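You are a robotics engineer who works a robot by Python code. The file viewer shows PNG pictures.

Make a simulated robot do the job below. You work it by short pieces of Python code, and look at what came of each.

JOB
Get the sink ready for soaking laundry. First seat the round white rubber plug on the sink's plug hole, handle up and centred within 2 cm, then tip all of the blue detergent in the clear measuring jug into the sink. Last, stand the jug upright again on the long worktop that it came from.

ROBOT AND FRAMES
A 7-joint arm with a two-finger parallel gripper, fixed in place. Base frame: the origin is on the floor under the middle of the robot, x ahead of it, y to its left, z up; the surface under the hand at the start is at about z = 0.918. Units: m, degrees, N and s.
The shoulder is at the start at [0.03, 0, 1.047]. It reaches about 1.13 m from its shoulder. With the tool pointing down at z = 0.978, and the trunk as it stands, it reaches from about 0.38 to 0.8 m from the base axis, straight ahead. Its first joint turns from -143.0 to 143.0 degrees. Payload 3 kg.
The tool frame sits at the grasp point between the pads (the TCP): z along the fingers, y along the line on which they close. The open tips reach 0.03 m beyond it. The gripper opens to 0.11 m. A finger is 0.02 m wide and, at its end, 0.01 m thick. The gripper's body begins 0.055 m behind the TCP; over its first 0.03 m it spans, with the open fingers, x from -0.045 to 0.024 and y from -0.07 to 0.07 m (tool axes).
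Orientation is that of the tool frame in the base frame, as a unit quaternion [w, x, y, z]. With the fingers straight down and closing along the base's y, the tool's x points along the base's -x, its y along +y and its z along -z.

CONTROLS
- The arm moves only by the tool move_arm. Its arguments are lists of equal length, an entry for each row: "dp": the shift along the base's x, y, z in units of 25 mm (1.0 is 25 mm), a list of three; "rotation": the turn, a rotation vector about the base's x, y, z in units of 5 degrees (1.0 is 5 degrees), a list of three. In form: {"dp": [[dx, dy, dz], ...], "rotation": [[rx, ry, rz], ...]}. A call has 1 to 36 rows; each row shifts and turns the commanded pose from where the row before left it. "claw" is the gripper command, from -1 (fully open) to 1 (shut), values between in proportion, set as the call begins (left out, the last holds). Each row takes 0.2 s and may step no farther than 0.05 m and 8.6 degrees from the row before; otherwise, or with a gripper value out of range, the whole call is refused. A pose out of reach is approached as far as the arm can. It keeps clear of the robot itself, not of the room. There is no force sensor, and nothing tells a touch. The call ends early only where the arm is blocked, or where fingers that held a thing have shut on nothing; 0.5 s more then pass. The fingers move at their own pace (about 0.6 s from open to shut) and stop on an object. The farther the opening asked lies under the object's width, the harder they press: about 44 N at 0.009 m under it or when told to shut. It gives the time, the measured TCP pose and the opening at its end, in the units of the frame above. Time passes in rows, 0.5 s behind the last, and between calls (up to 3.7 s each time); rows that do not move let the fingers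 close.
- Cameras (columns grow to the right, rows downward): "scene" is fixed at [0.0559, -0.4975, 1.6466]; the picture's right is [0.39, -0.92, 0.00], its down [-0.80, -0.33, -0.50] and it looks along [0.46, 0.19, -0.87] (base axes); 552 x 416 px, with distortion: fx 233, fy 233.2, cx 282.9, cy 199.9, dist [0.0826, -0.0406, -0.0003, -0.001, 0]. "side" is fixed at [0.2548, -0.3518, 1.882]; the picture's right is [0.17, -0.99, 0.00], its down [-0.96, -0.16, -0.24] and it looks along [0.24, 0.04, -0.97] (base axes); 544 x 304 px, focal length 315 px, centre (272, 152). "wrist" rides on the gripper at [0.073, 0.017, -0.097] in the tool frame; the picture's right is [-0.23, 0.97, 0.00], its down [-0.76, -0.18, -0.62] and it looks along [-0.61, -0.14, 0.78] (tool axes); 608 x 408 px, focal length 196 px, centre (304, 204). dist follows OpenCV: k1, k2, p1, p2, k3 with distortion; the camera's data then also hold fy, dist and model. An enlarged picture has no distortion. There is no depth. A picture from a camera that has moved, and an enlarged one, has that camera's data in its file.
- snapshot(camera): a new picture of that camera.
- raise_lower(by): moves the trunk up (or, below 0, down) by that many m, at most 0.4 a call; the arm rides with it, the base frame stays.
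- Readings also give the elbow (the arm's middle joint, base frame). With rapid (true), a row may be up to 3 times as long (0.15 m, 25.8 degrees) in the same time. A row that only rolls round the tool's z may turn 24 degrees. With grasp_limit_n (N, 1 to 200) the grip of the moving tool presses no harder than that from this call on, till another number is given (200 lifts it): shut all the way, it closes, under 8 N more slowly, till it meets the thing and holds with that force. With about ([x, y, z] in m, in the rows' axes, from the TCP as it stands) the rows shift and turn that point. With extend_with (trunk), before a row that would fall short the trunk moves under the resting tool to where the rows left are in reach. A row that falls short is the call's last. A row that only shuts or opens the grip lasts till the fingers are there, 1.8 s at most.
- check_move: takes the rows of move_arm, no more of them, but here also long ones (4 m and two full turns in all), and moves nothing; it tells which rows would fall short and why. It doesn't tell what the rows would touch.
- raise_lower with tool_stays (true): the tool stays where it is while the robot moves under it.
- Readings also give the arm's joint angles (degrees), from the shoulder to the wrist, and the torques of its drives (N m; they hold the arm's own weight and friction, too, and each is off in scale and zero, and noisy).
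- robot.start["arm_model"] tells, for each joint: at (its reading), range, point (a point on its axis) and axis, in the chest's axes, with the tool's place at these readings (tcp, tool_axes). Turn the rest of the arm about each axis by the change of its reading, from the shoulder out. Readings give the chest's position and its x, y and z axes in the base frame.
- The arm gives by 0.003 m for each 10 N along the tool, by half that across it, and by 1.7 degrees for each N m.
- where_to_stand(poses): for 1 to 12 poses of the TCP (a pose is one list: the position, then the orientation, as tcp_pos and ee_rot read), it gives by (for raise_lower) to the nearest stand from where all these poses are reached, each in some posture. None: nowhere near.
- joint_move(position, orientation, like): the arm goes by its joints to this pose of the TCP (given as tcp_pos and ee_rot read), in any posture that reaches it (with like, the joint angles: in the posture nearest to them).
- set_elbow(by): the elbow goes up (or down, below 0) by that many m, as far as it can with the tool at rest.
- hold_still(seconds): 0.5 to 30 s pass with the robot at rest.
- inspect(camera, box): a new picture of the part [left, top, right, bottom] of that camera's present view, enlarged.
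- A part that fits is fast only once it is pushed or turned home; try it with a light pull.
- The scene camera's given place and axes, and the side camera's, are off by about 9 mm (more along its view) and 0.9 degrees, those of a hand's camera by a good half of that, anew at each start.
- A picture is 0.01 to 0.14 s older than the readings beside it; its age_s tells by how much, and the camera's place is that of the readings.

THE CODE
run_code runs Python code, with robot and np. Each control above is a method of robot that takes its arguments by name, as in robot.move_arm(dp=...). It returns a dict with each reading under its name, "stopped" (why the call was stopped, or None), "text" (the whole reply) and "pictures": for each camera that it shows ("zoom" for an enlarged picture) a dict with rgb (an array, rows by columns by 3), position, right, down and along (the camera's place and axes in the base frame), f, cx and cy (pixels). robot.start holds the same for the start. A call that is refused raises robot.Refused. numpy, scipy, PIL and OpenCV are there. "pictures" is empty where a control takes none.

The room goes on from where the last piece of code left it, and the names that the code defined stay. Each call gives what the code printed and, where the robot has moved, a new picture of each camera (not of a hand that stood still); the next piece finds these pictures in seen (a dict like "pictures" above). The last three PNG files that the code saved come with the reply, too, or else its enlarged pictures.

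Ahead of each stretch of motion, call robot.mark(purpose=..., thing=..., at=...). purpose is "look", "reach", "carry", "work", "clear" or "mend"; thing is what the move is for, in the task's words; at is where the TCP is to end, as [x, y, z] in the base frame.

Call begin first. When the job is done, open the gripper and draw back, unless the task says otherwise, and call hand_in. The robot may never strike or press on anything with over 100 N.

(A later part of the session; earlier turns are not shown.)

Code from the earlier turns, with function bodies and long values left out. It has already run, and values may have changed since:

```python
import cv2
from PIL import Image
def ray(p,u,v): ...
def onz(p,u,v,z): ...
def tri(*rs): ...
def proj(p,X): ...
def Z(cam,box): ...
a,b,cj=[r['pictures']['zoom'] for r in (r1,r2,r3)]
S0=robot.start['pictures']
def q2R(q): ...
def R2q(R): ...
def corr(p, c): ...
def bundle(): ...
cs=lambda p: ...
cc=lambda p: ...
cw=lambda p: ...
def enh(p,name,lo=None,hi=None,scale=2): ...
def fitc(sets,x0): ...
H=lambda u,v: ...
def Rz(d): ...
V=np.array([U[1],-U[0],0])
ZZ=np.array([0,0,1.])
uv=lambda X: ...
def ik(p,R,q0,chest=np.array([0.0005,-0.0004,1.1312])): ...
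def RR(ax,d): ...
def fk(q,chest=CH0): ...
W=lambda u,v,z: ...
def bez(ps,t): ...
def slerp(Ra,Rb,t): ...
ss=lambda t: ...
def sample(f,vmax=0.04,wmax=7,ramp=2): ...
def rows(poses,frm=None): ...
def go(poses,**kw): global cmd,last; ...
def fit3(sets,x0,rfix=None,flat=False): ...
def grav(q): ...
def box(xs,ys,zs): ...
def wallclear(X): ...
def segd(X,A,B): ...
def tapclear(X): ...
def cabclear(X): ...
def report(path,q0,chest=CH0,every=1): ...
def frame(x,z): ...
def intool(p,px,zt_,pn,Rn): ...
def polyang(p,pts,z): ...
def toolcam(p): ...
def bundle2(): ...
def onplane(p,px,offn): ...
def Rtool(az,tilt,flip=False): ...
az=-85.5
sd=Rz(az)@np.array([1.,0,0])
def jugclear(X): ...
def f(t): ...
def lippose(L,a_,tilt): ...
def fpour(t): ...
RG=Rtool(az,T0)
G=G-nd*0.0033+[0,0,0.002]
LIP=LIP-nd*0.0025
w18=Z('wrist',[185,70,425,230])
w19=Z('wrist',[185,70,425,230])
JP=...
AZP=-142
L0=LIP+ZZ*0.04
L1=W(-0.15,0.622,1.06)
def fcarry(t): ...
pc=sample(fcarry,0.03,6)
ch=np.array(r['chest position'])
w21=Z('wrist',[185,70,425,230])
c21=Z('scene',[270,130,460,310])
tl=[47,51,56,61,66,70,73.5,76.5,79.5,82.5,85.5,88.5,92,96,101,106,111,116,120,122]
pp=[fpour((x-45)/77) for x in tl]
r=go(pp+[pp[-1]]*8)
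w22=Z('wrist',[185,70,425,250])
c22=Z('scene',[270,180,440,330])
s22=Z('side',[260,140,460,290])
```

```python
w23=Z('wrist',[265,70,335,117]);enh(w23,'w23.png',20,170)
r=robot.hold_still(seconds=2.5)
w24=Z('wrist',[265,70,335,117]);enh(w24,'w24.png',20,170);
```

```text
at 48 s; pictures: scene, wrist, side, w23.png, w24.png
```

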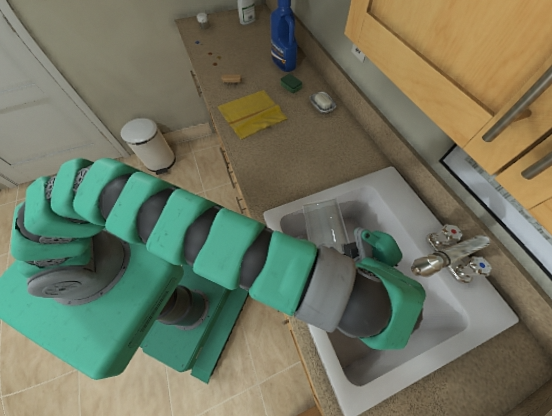

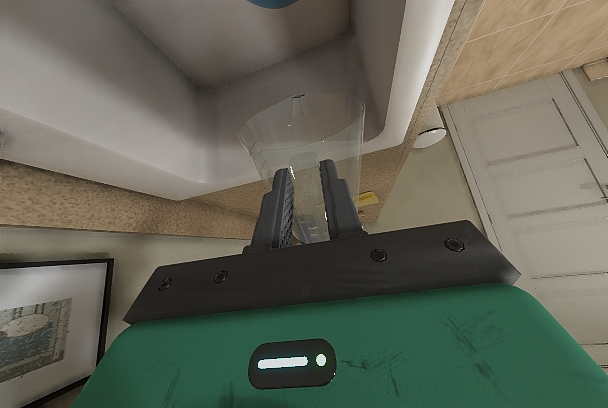

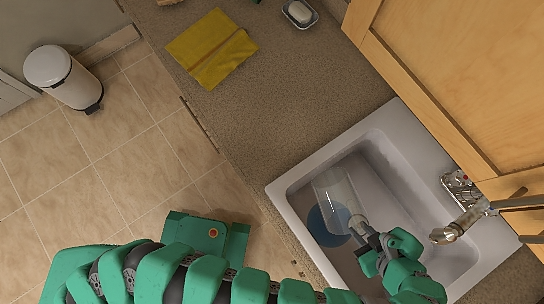

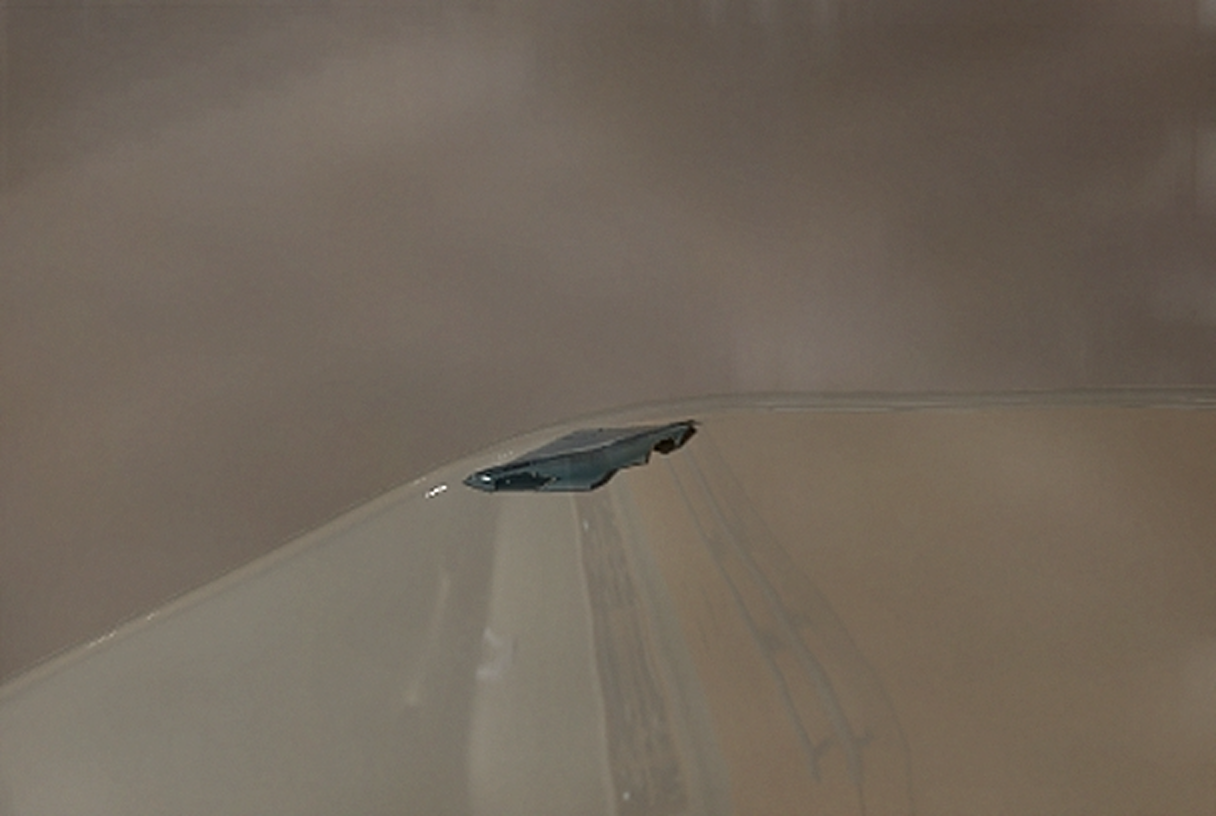

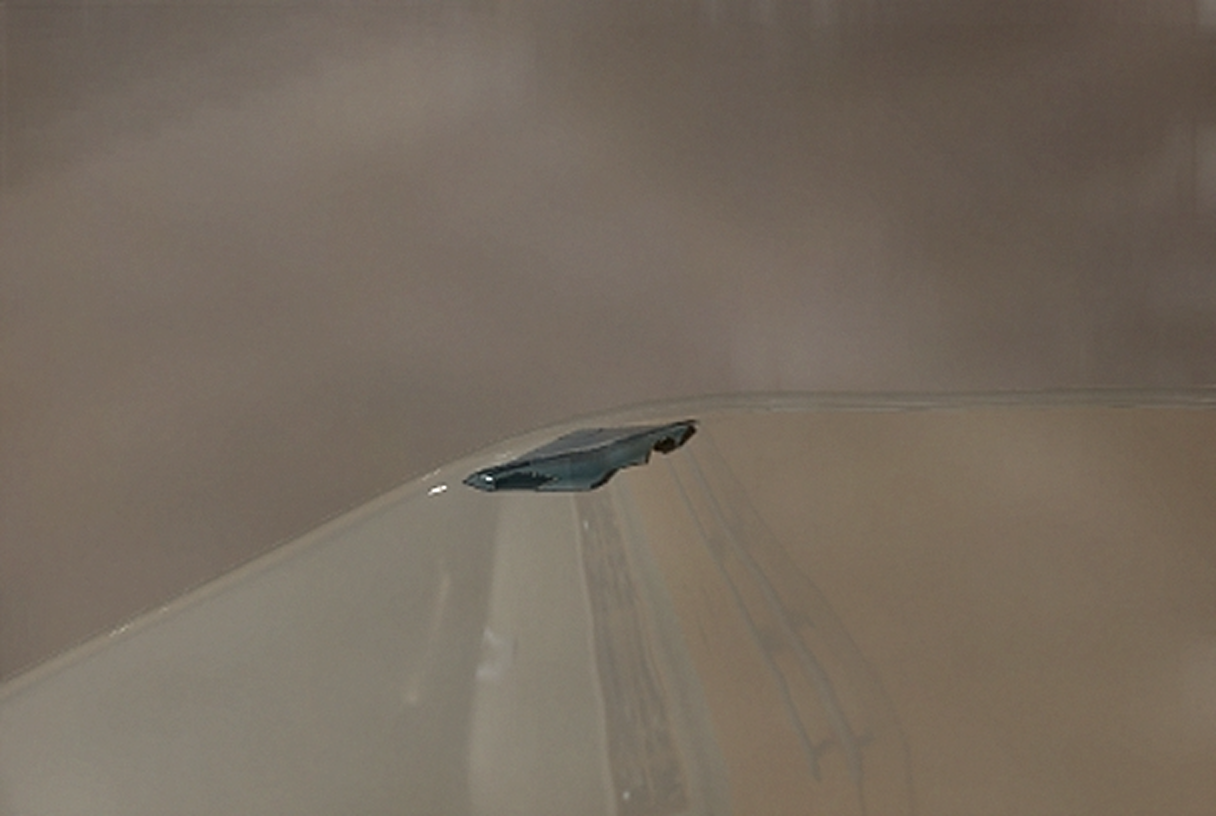

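```python
sh=V*0.012
LE=LIP+sh+ZZ*0.012
def fback(t):
    if t<0.5: return fpour(1-2*t)
    s_=2-2*t
    return lippose(bez([LE,LE+ZZ*0.10,W(0.0,0.60,1.18),W(-0.13,0.622,1.13),L1],s_),az+(AZP-az)*ss((s_-0.12)/0.88),45*np.clip((s_-0.45)/0.55,0,1)**1.5)
GE=G+sh
pb=sample(fback,0.04,8,1)+[(GE+ZZ*0.005,RG),(GE+ZZ*0.002,RG),(GE,RG)]
print(len(pb));report(pb,r['joint angles'],np.array(r['chest position']),every=4)
print('jug-rim',[int(1000*min(wallclear(p+R@x) for x in JP)) for p,R in pb]);print([uv(p).round(3) for p,_ in pb[-8:]])
ck=robot.check_move(**rows(pb))['text'];print(ck);assert ck.startswith('every')
robot.mark(purpose='carry',thing='clear measuring jug',at=GE.tolist())
r=go(pb)
w25=Z('wrist',[185,70,425,230]);enh(w25,'w25.png')
c25=Z('scene',[220,130,295,198]);enh(c25,'c25.png');print(w25['position'],w18['position'],w19['position'])
```

```text
26
0 [-0.191  0.613  1.085] {'body': 173, 'cam': 177, 'rear': 280} arm rim 210 tap 58 cab 129 [  41.   21.   26.    6.    7.   35. -122.] 0.0
4 [-0.126  0.624  1.135] {'body': 246, 'cam': 281, 'rear': 283} arm rim 286 tap 139 cab 68 [ 23.  14.  26.  10. -33.  29. -98.] 0.0
8 [-0.042  0.633  1.164] {'body': 246, 'cam': 334, 'rear': 247} arm rim 283 tap 247 cab 46 [  3.  14.  24.  10. -61.  31. -75.] 0.0
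12 [0.042 0.621 1.16 ] {'body': 206, 'cam': 319, 'rear': 175} arm rim 232 tap 361 cab 117 [-11.  18.  24.  11. -79.  34. -63.] 0.0
16 [0.133 0.546 1.142] {'body': 162, 'cam': 281, 'rear': 114} arm rim 166 tap 501 cab 261 [-19.  15.  24.  22. -98.  37. -36.] 0.0
20 [0.225 0.464 1.112] {'body': 127, 'cam': 245, 'rear': 76} arm rim 125 tap 596 cab 393 [ -25.   13.   23.   30. -108.   38.  -18.] 0.0
24 [0.246 0.462 1.049] {'body': 64, 'cam': 182, 'rear': 13} arm rim 63 tap 612 cab 440 [ -30.   17.   24.   28. -108.   37.  -14.] 0.0
25 [0.246 0.462 1.047] {'body': 62, 'cam': 180, 'rear': 11} arm rim 61 tap 612 cab 440 [ -30.   17.   24.   28. -108.   37.  -13.] 0.0
jug-rim [50, 59, 53, 44, 36, 32, 31, 32, 36, 42, 46, 49, 51, 50, 51, 52, 56, 60, 62, 57, 37, 4, -224, -224, -224, -224]
[array([0.175, 0.501, 1.136]), array([0.198, 0.48 , 1.132]), array([0.225, 0.464, 1.112]), array([0.244, 0.462, 1.078]), array([0.246, 0.462, 1.059]), array([0.246, 0.462, 1.052]), array([0.246, 0.462, 1.049]), array([0.246, 0.462, 1.047])]
every row is in reach
stopped None t 53.4 tcp [0.5007, -0.1551, 1.0481] err [0.0016 0.001  0.0011] rot err [-0.32  0.15  0.04] w 0.0216
 q [2.4, 17.9, -29.9, 27.0, -35.4, 22.1, -26.3] tau [-2.06, -27.73, 0.51, 4.38, -1.62, 2.76, -0.03] chest [0.0004, 0.0002, 1.1313]
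[ 0.4753 -0.0674  1.1308] [ 0.4657 -0.0592  1.1309] [ 0.4673 -0.0595  1.1313]
at 53 s; pictures: scene, wrist, side, w25.png, c25.png
```

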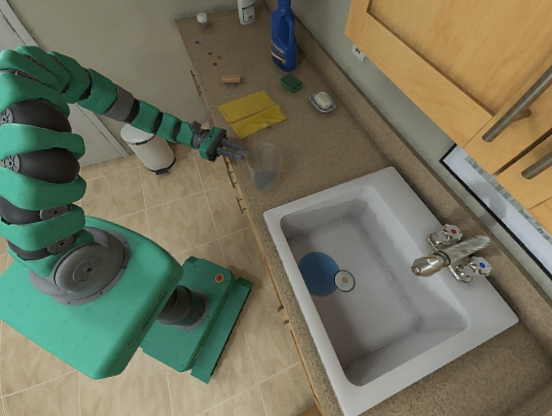

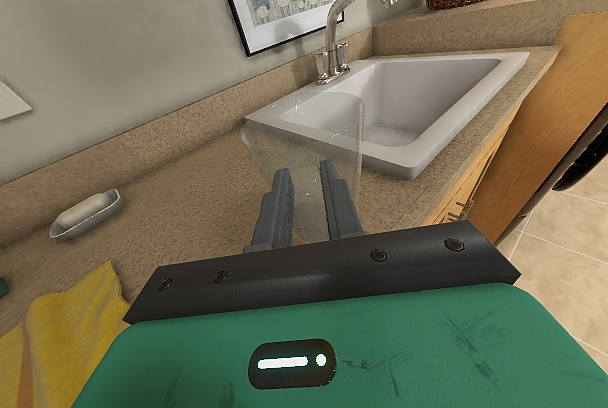

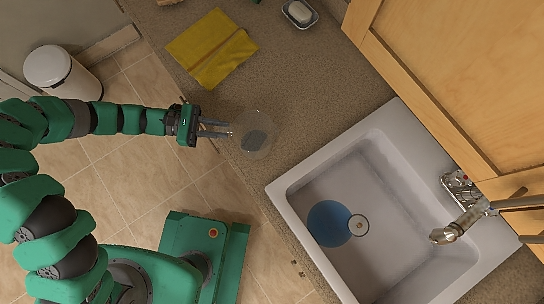

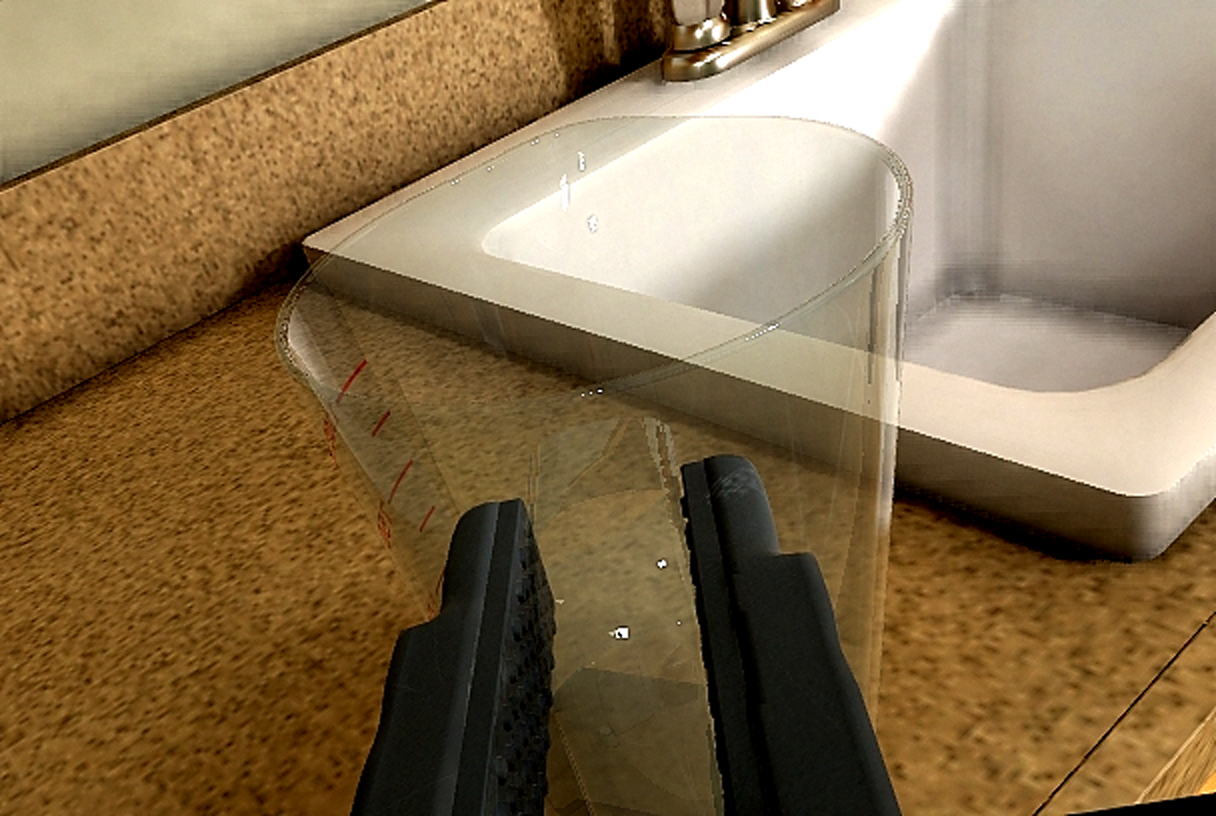

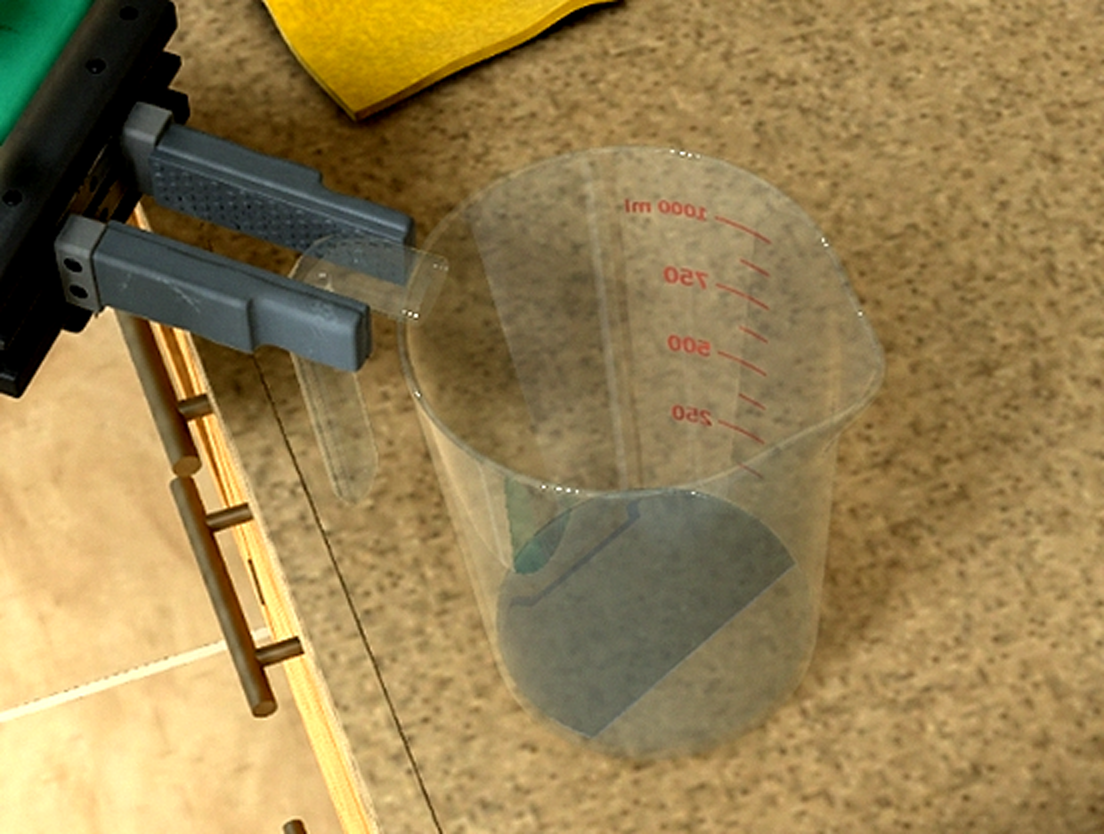

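```python
GE2=GE-ZZ*0.001
pe=GE2-sd*0.11+ZZ*0.07
robot.mark(purpose='clear',thing='clear measuring jug',at=pe.tolist())
r=go([(GE2,RG),(GE2,RG)],claw=-0.5)
if r['width']>0.05:
    r=go(sample(lambda t:(bez([GE2,GE2-sd*0.07+ZZ*0.01,pe],t),RG),0.035),claw=-1)
c26=Z('scene',[220,130,295,198]);enh(c26,'c26.png')
s26=Z('side',[295,185,385,255]);enh(s26,'s26.png',10,170)
s27=Z('side',[205,95,295,175]);enh(s27,'s27.png');
```

```text
stopped None t 54.5 tcp [0.5, -0.1543, 1.0461] err [0.0009 0.0018 0.0001] rot err [-0.16  0.33  0.11] w 0.0828
 q [2.4, 17.9, -29.8, 27.0, -35.4, 22.1, -26.3] tau [-1.91, -19.94, 0.31, 2.83, -1.27, 1.34, 0.04] chest [0.0003, 0.0002, 1.1313]
stopped None t 56.2 tcp [0.4914, -0.0434, 1.1163] err [0.001  0.003  0.0003] rot err [-0.05  0.32  0.22] w 0.1099
 q [-12.9, 15.4, -25.1, 26.2, -30.4, 26.2, -36.1] tau [-1.7, -21.07, 0.34, 1.88, -1.93, 0.85, 0.06] chest [0.0003, 0.0002, 1.1313]
at 56 s; pictures: scene, wrist, side, c26.png, s26.png, s27.png
```

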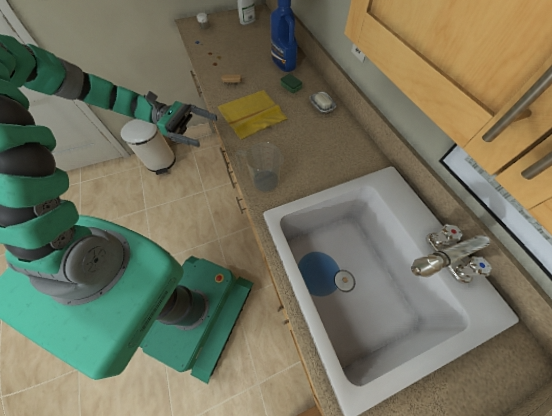

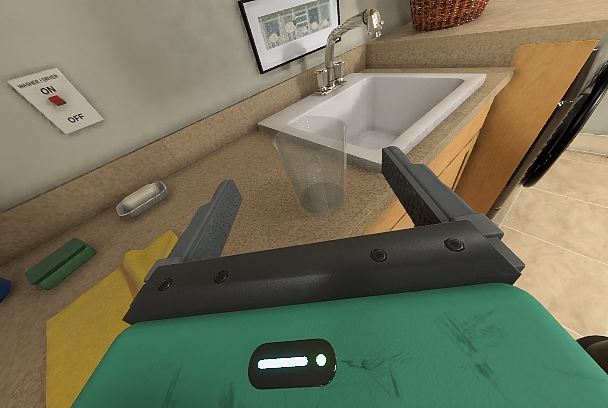

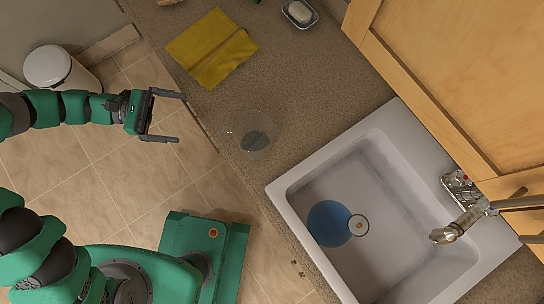

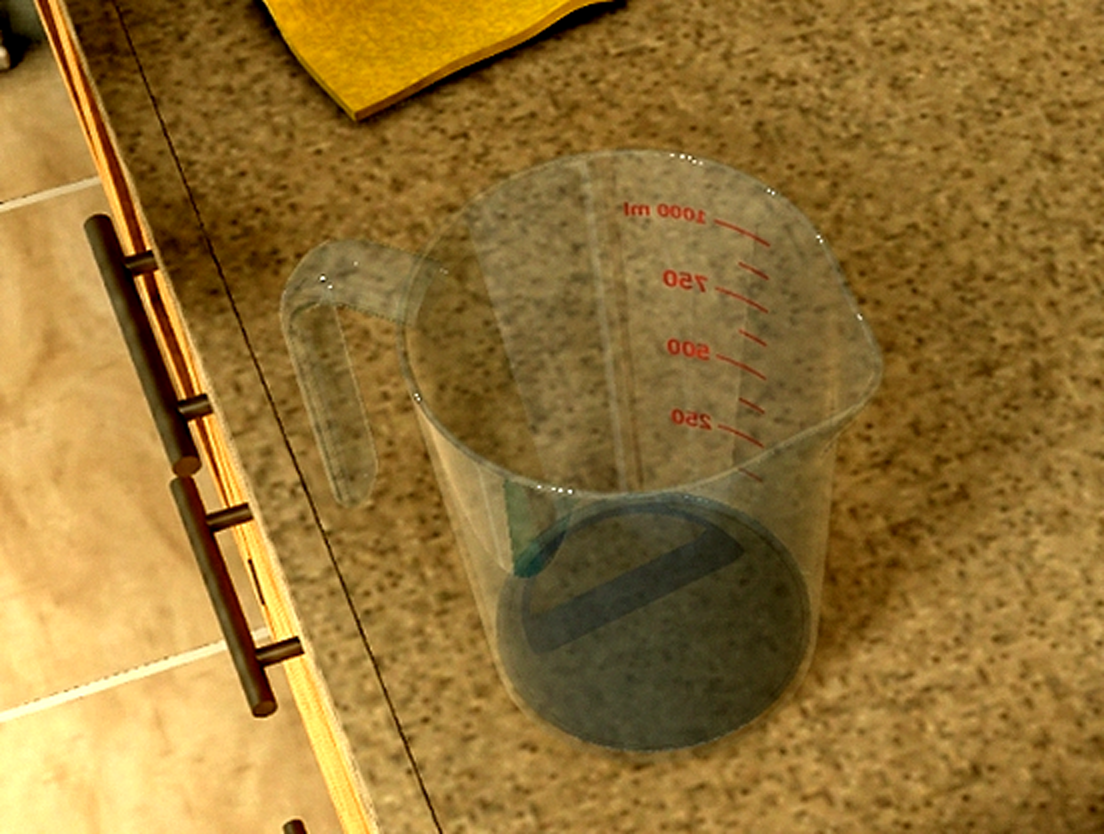

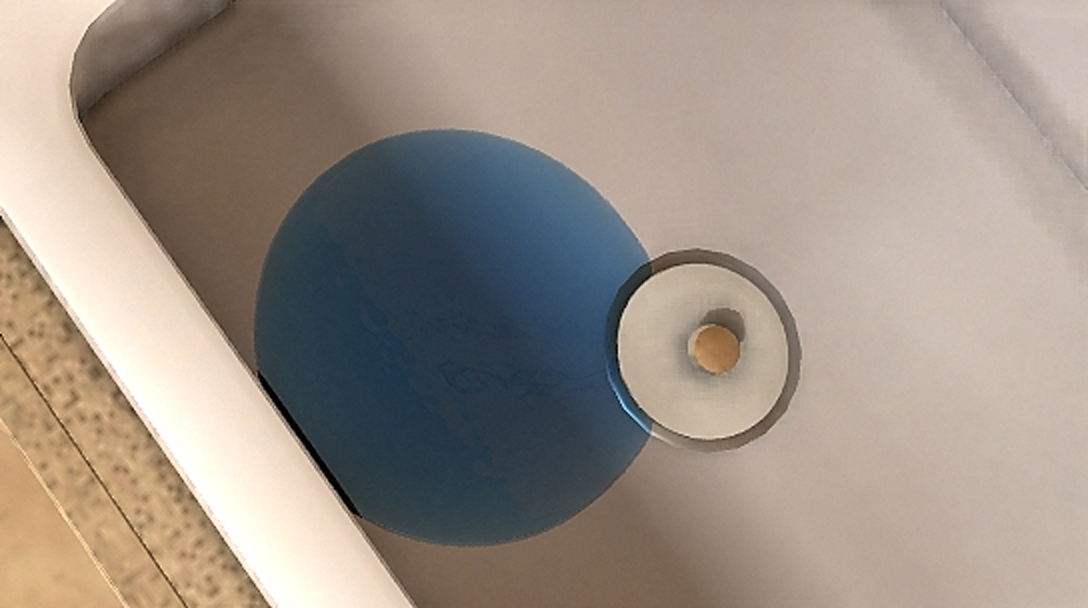

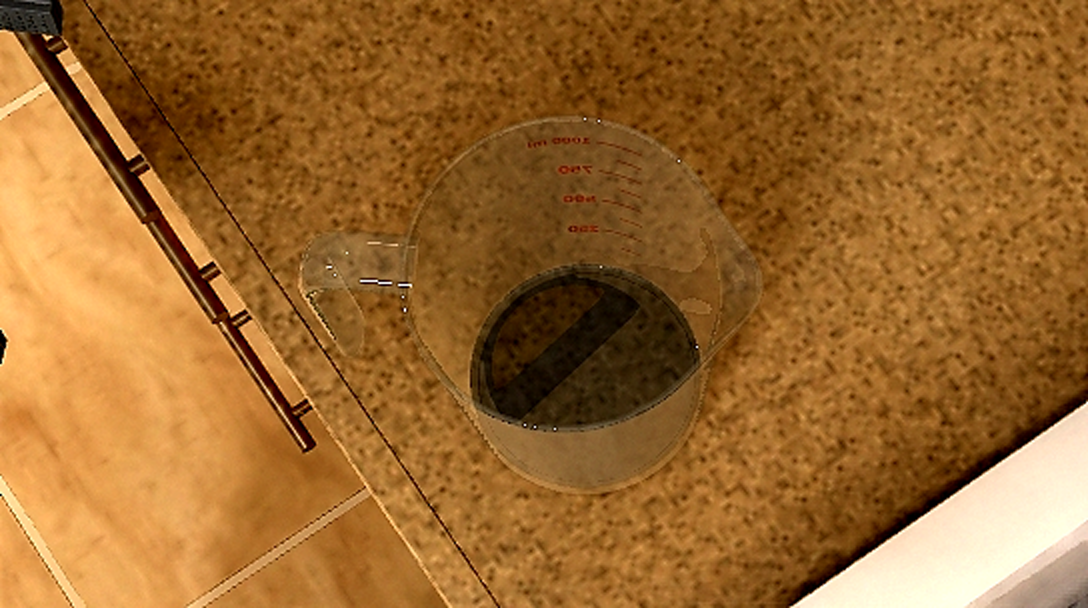

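```python
print('plug offset',onz(cs(s26),*H(703,351),0.704)[:2]-onz(cs(a),322,210,0.699)[:2])
d1=np.clip(np.abs(seen['scene']['rgb'].astype(int)-S0['scene']['rgb'])*3,0,255).astype(np.uint8)[:,:544]
d2=np.clip(np.abs(seen['side']['rgb'].astype(int)-S0['side']['rgb'])*3,0,255).astype(np.uint8)
Image.fromarray(cv2.resize(np.vstack([d1,d2]),None,fx=1.6,fy=1.6)).save('diff.png')
w27=Z('wrist',[285,170,360,220]);enh(w27,'w27.png',20,170);
```

```text
plug offset [-0.0006  0.0009]
at 56 s; pictures: diff.png, w27.png
```

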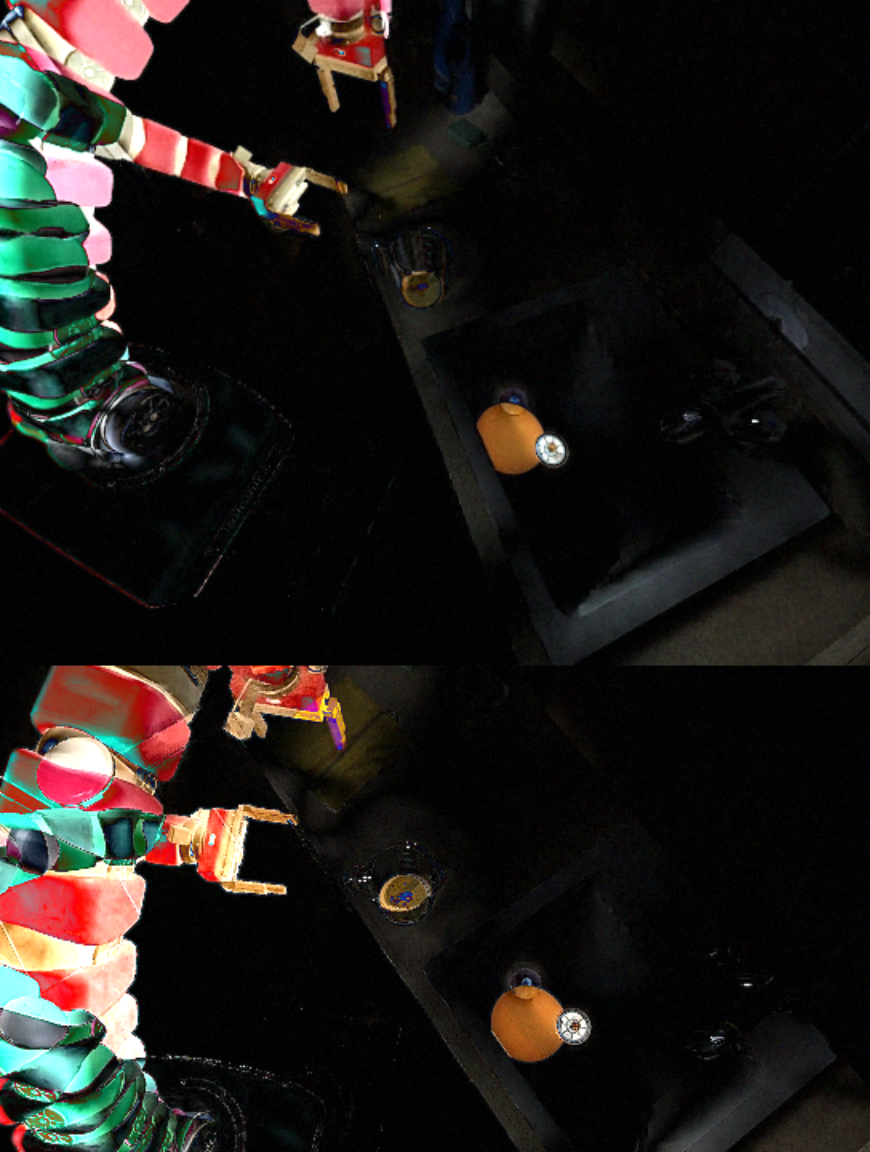

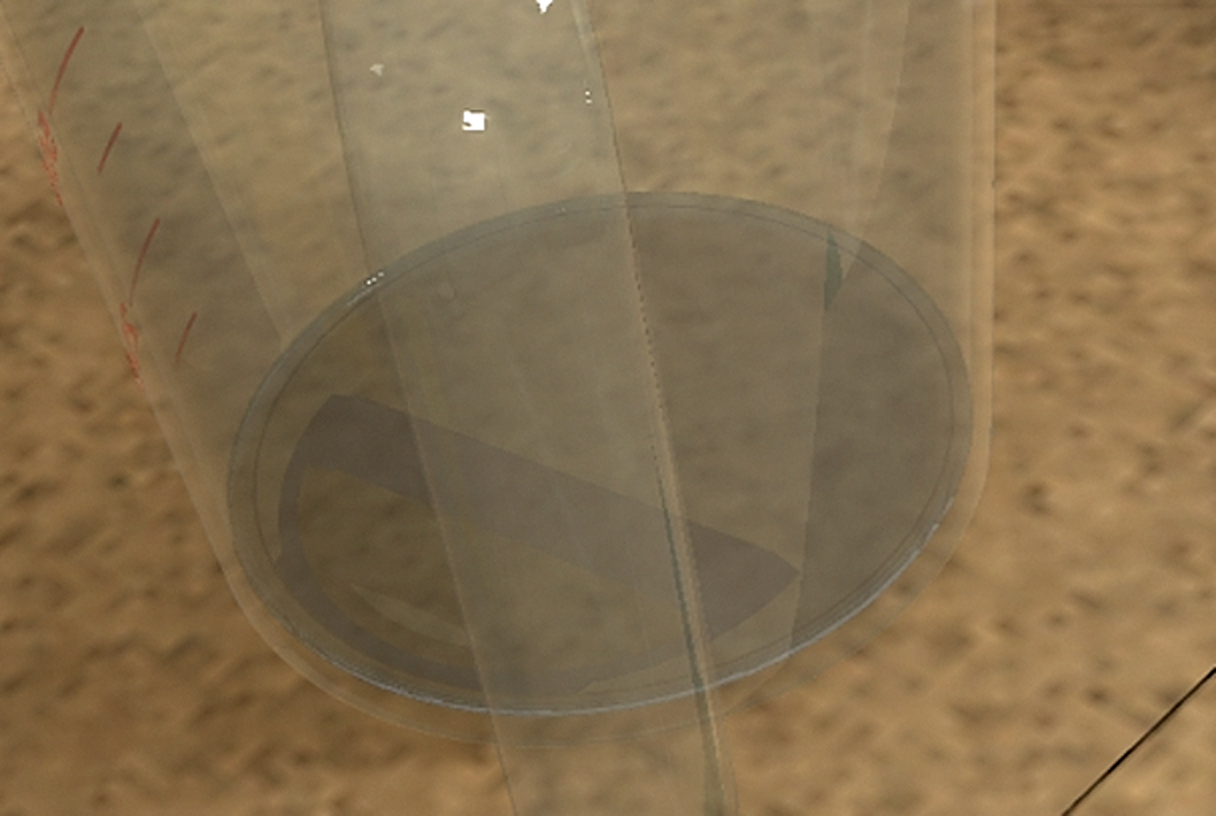

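Request:
hand_in()

```text
Handed in.
```

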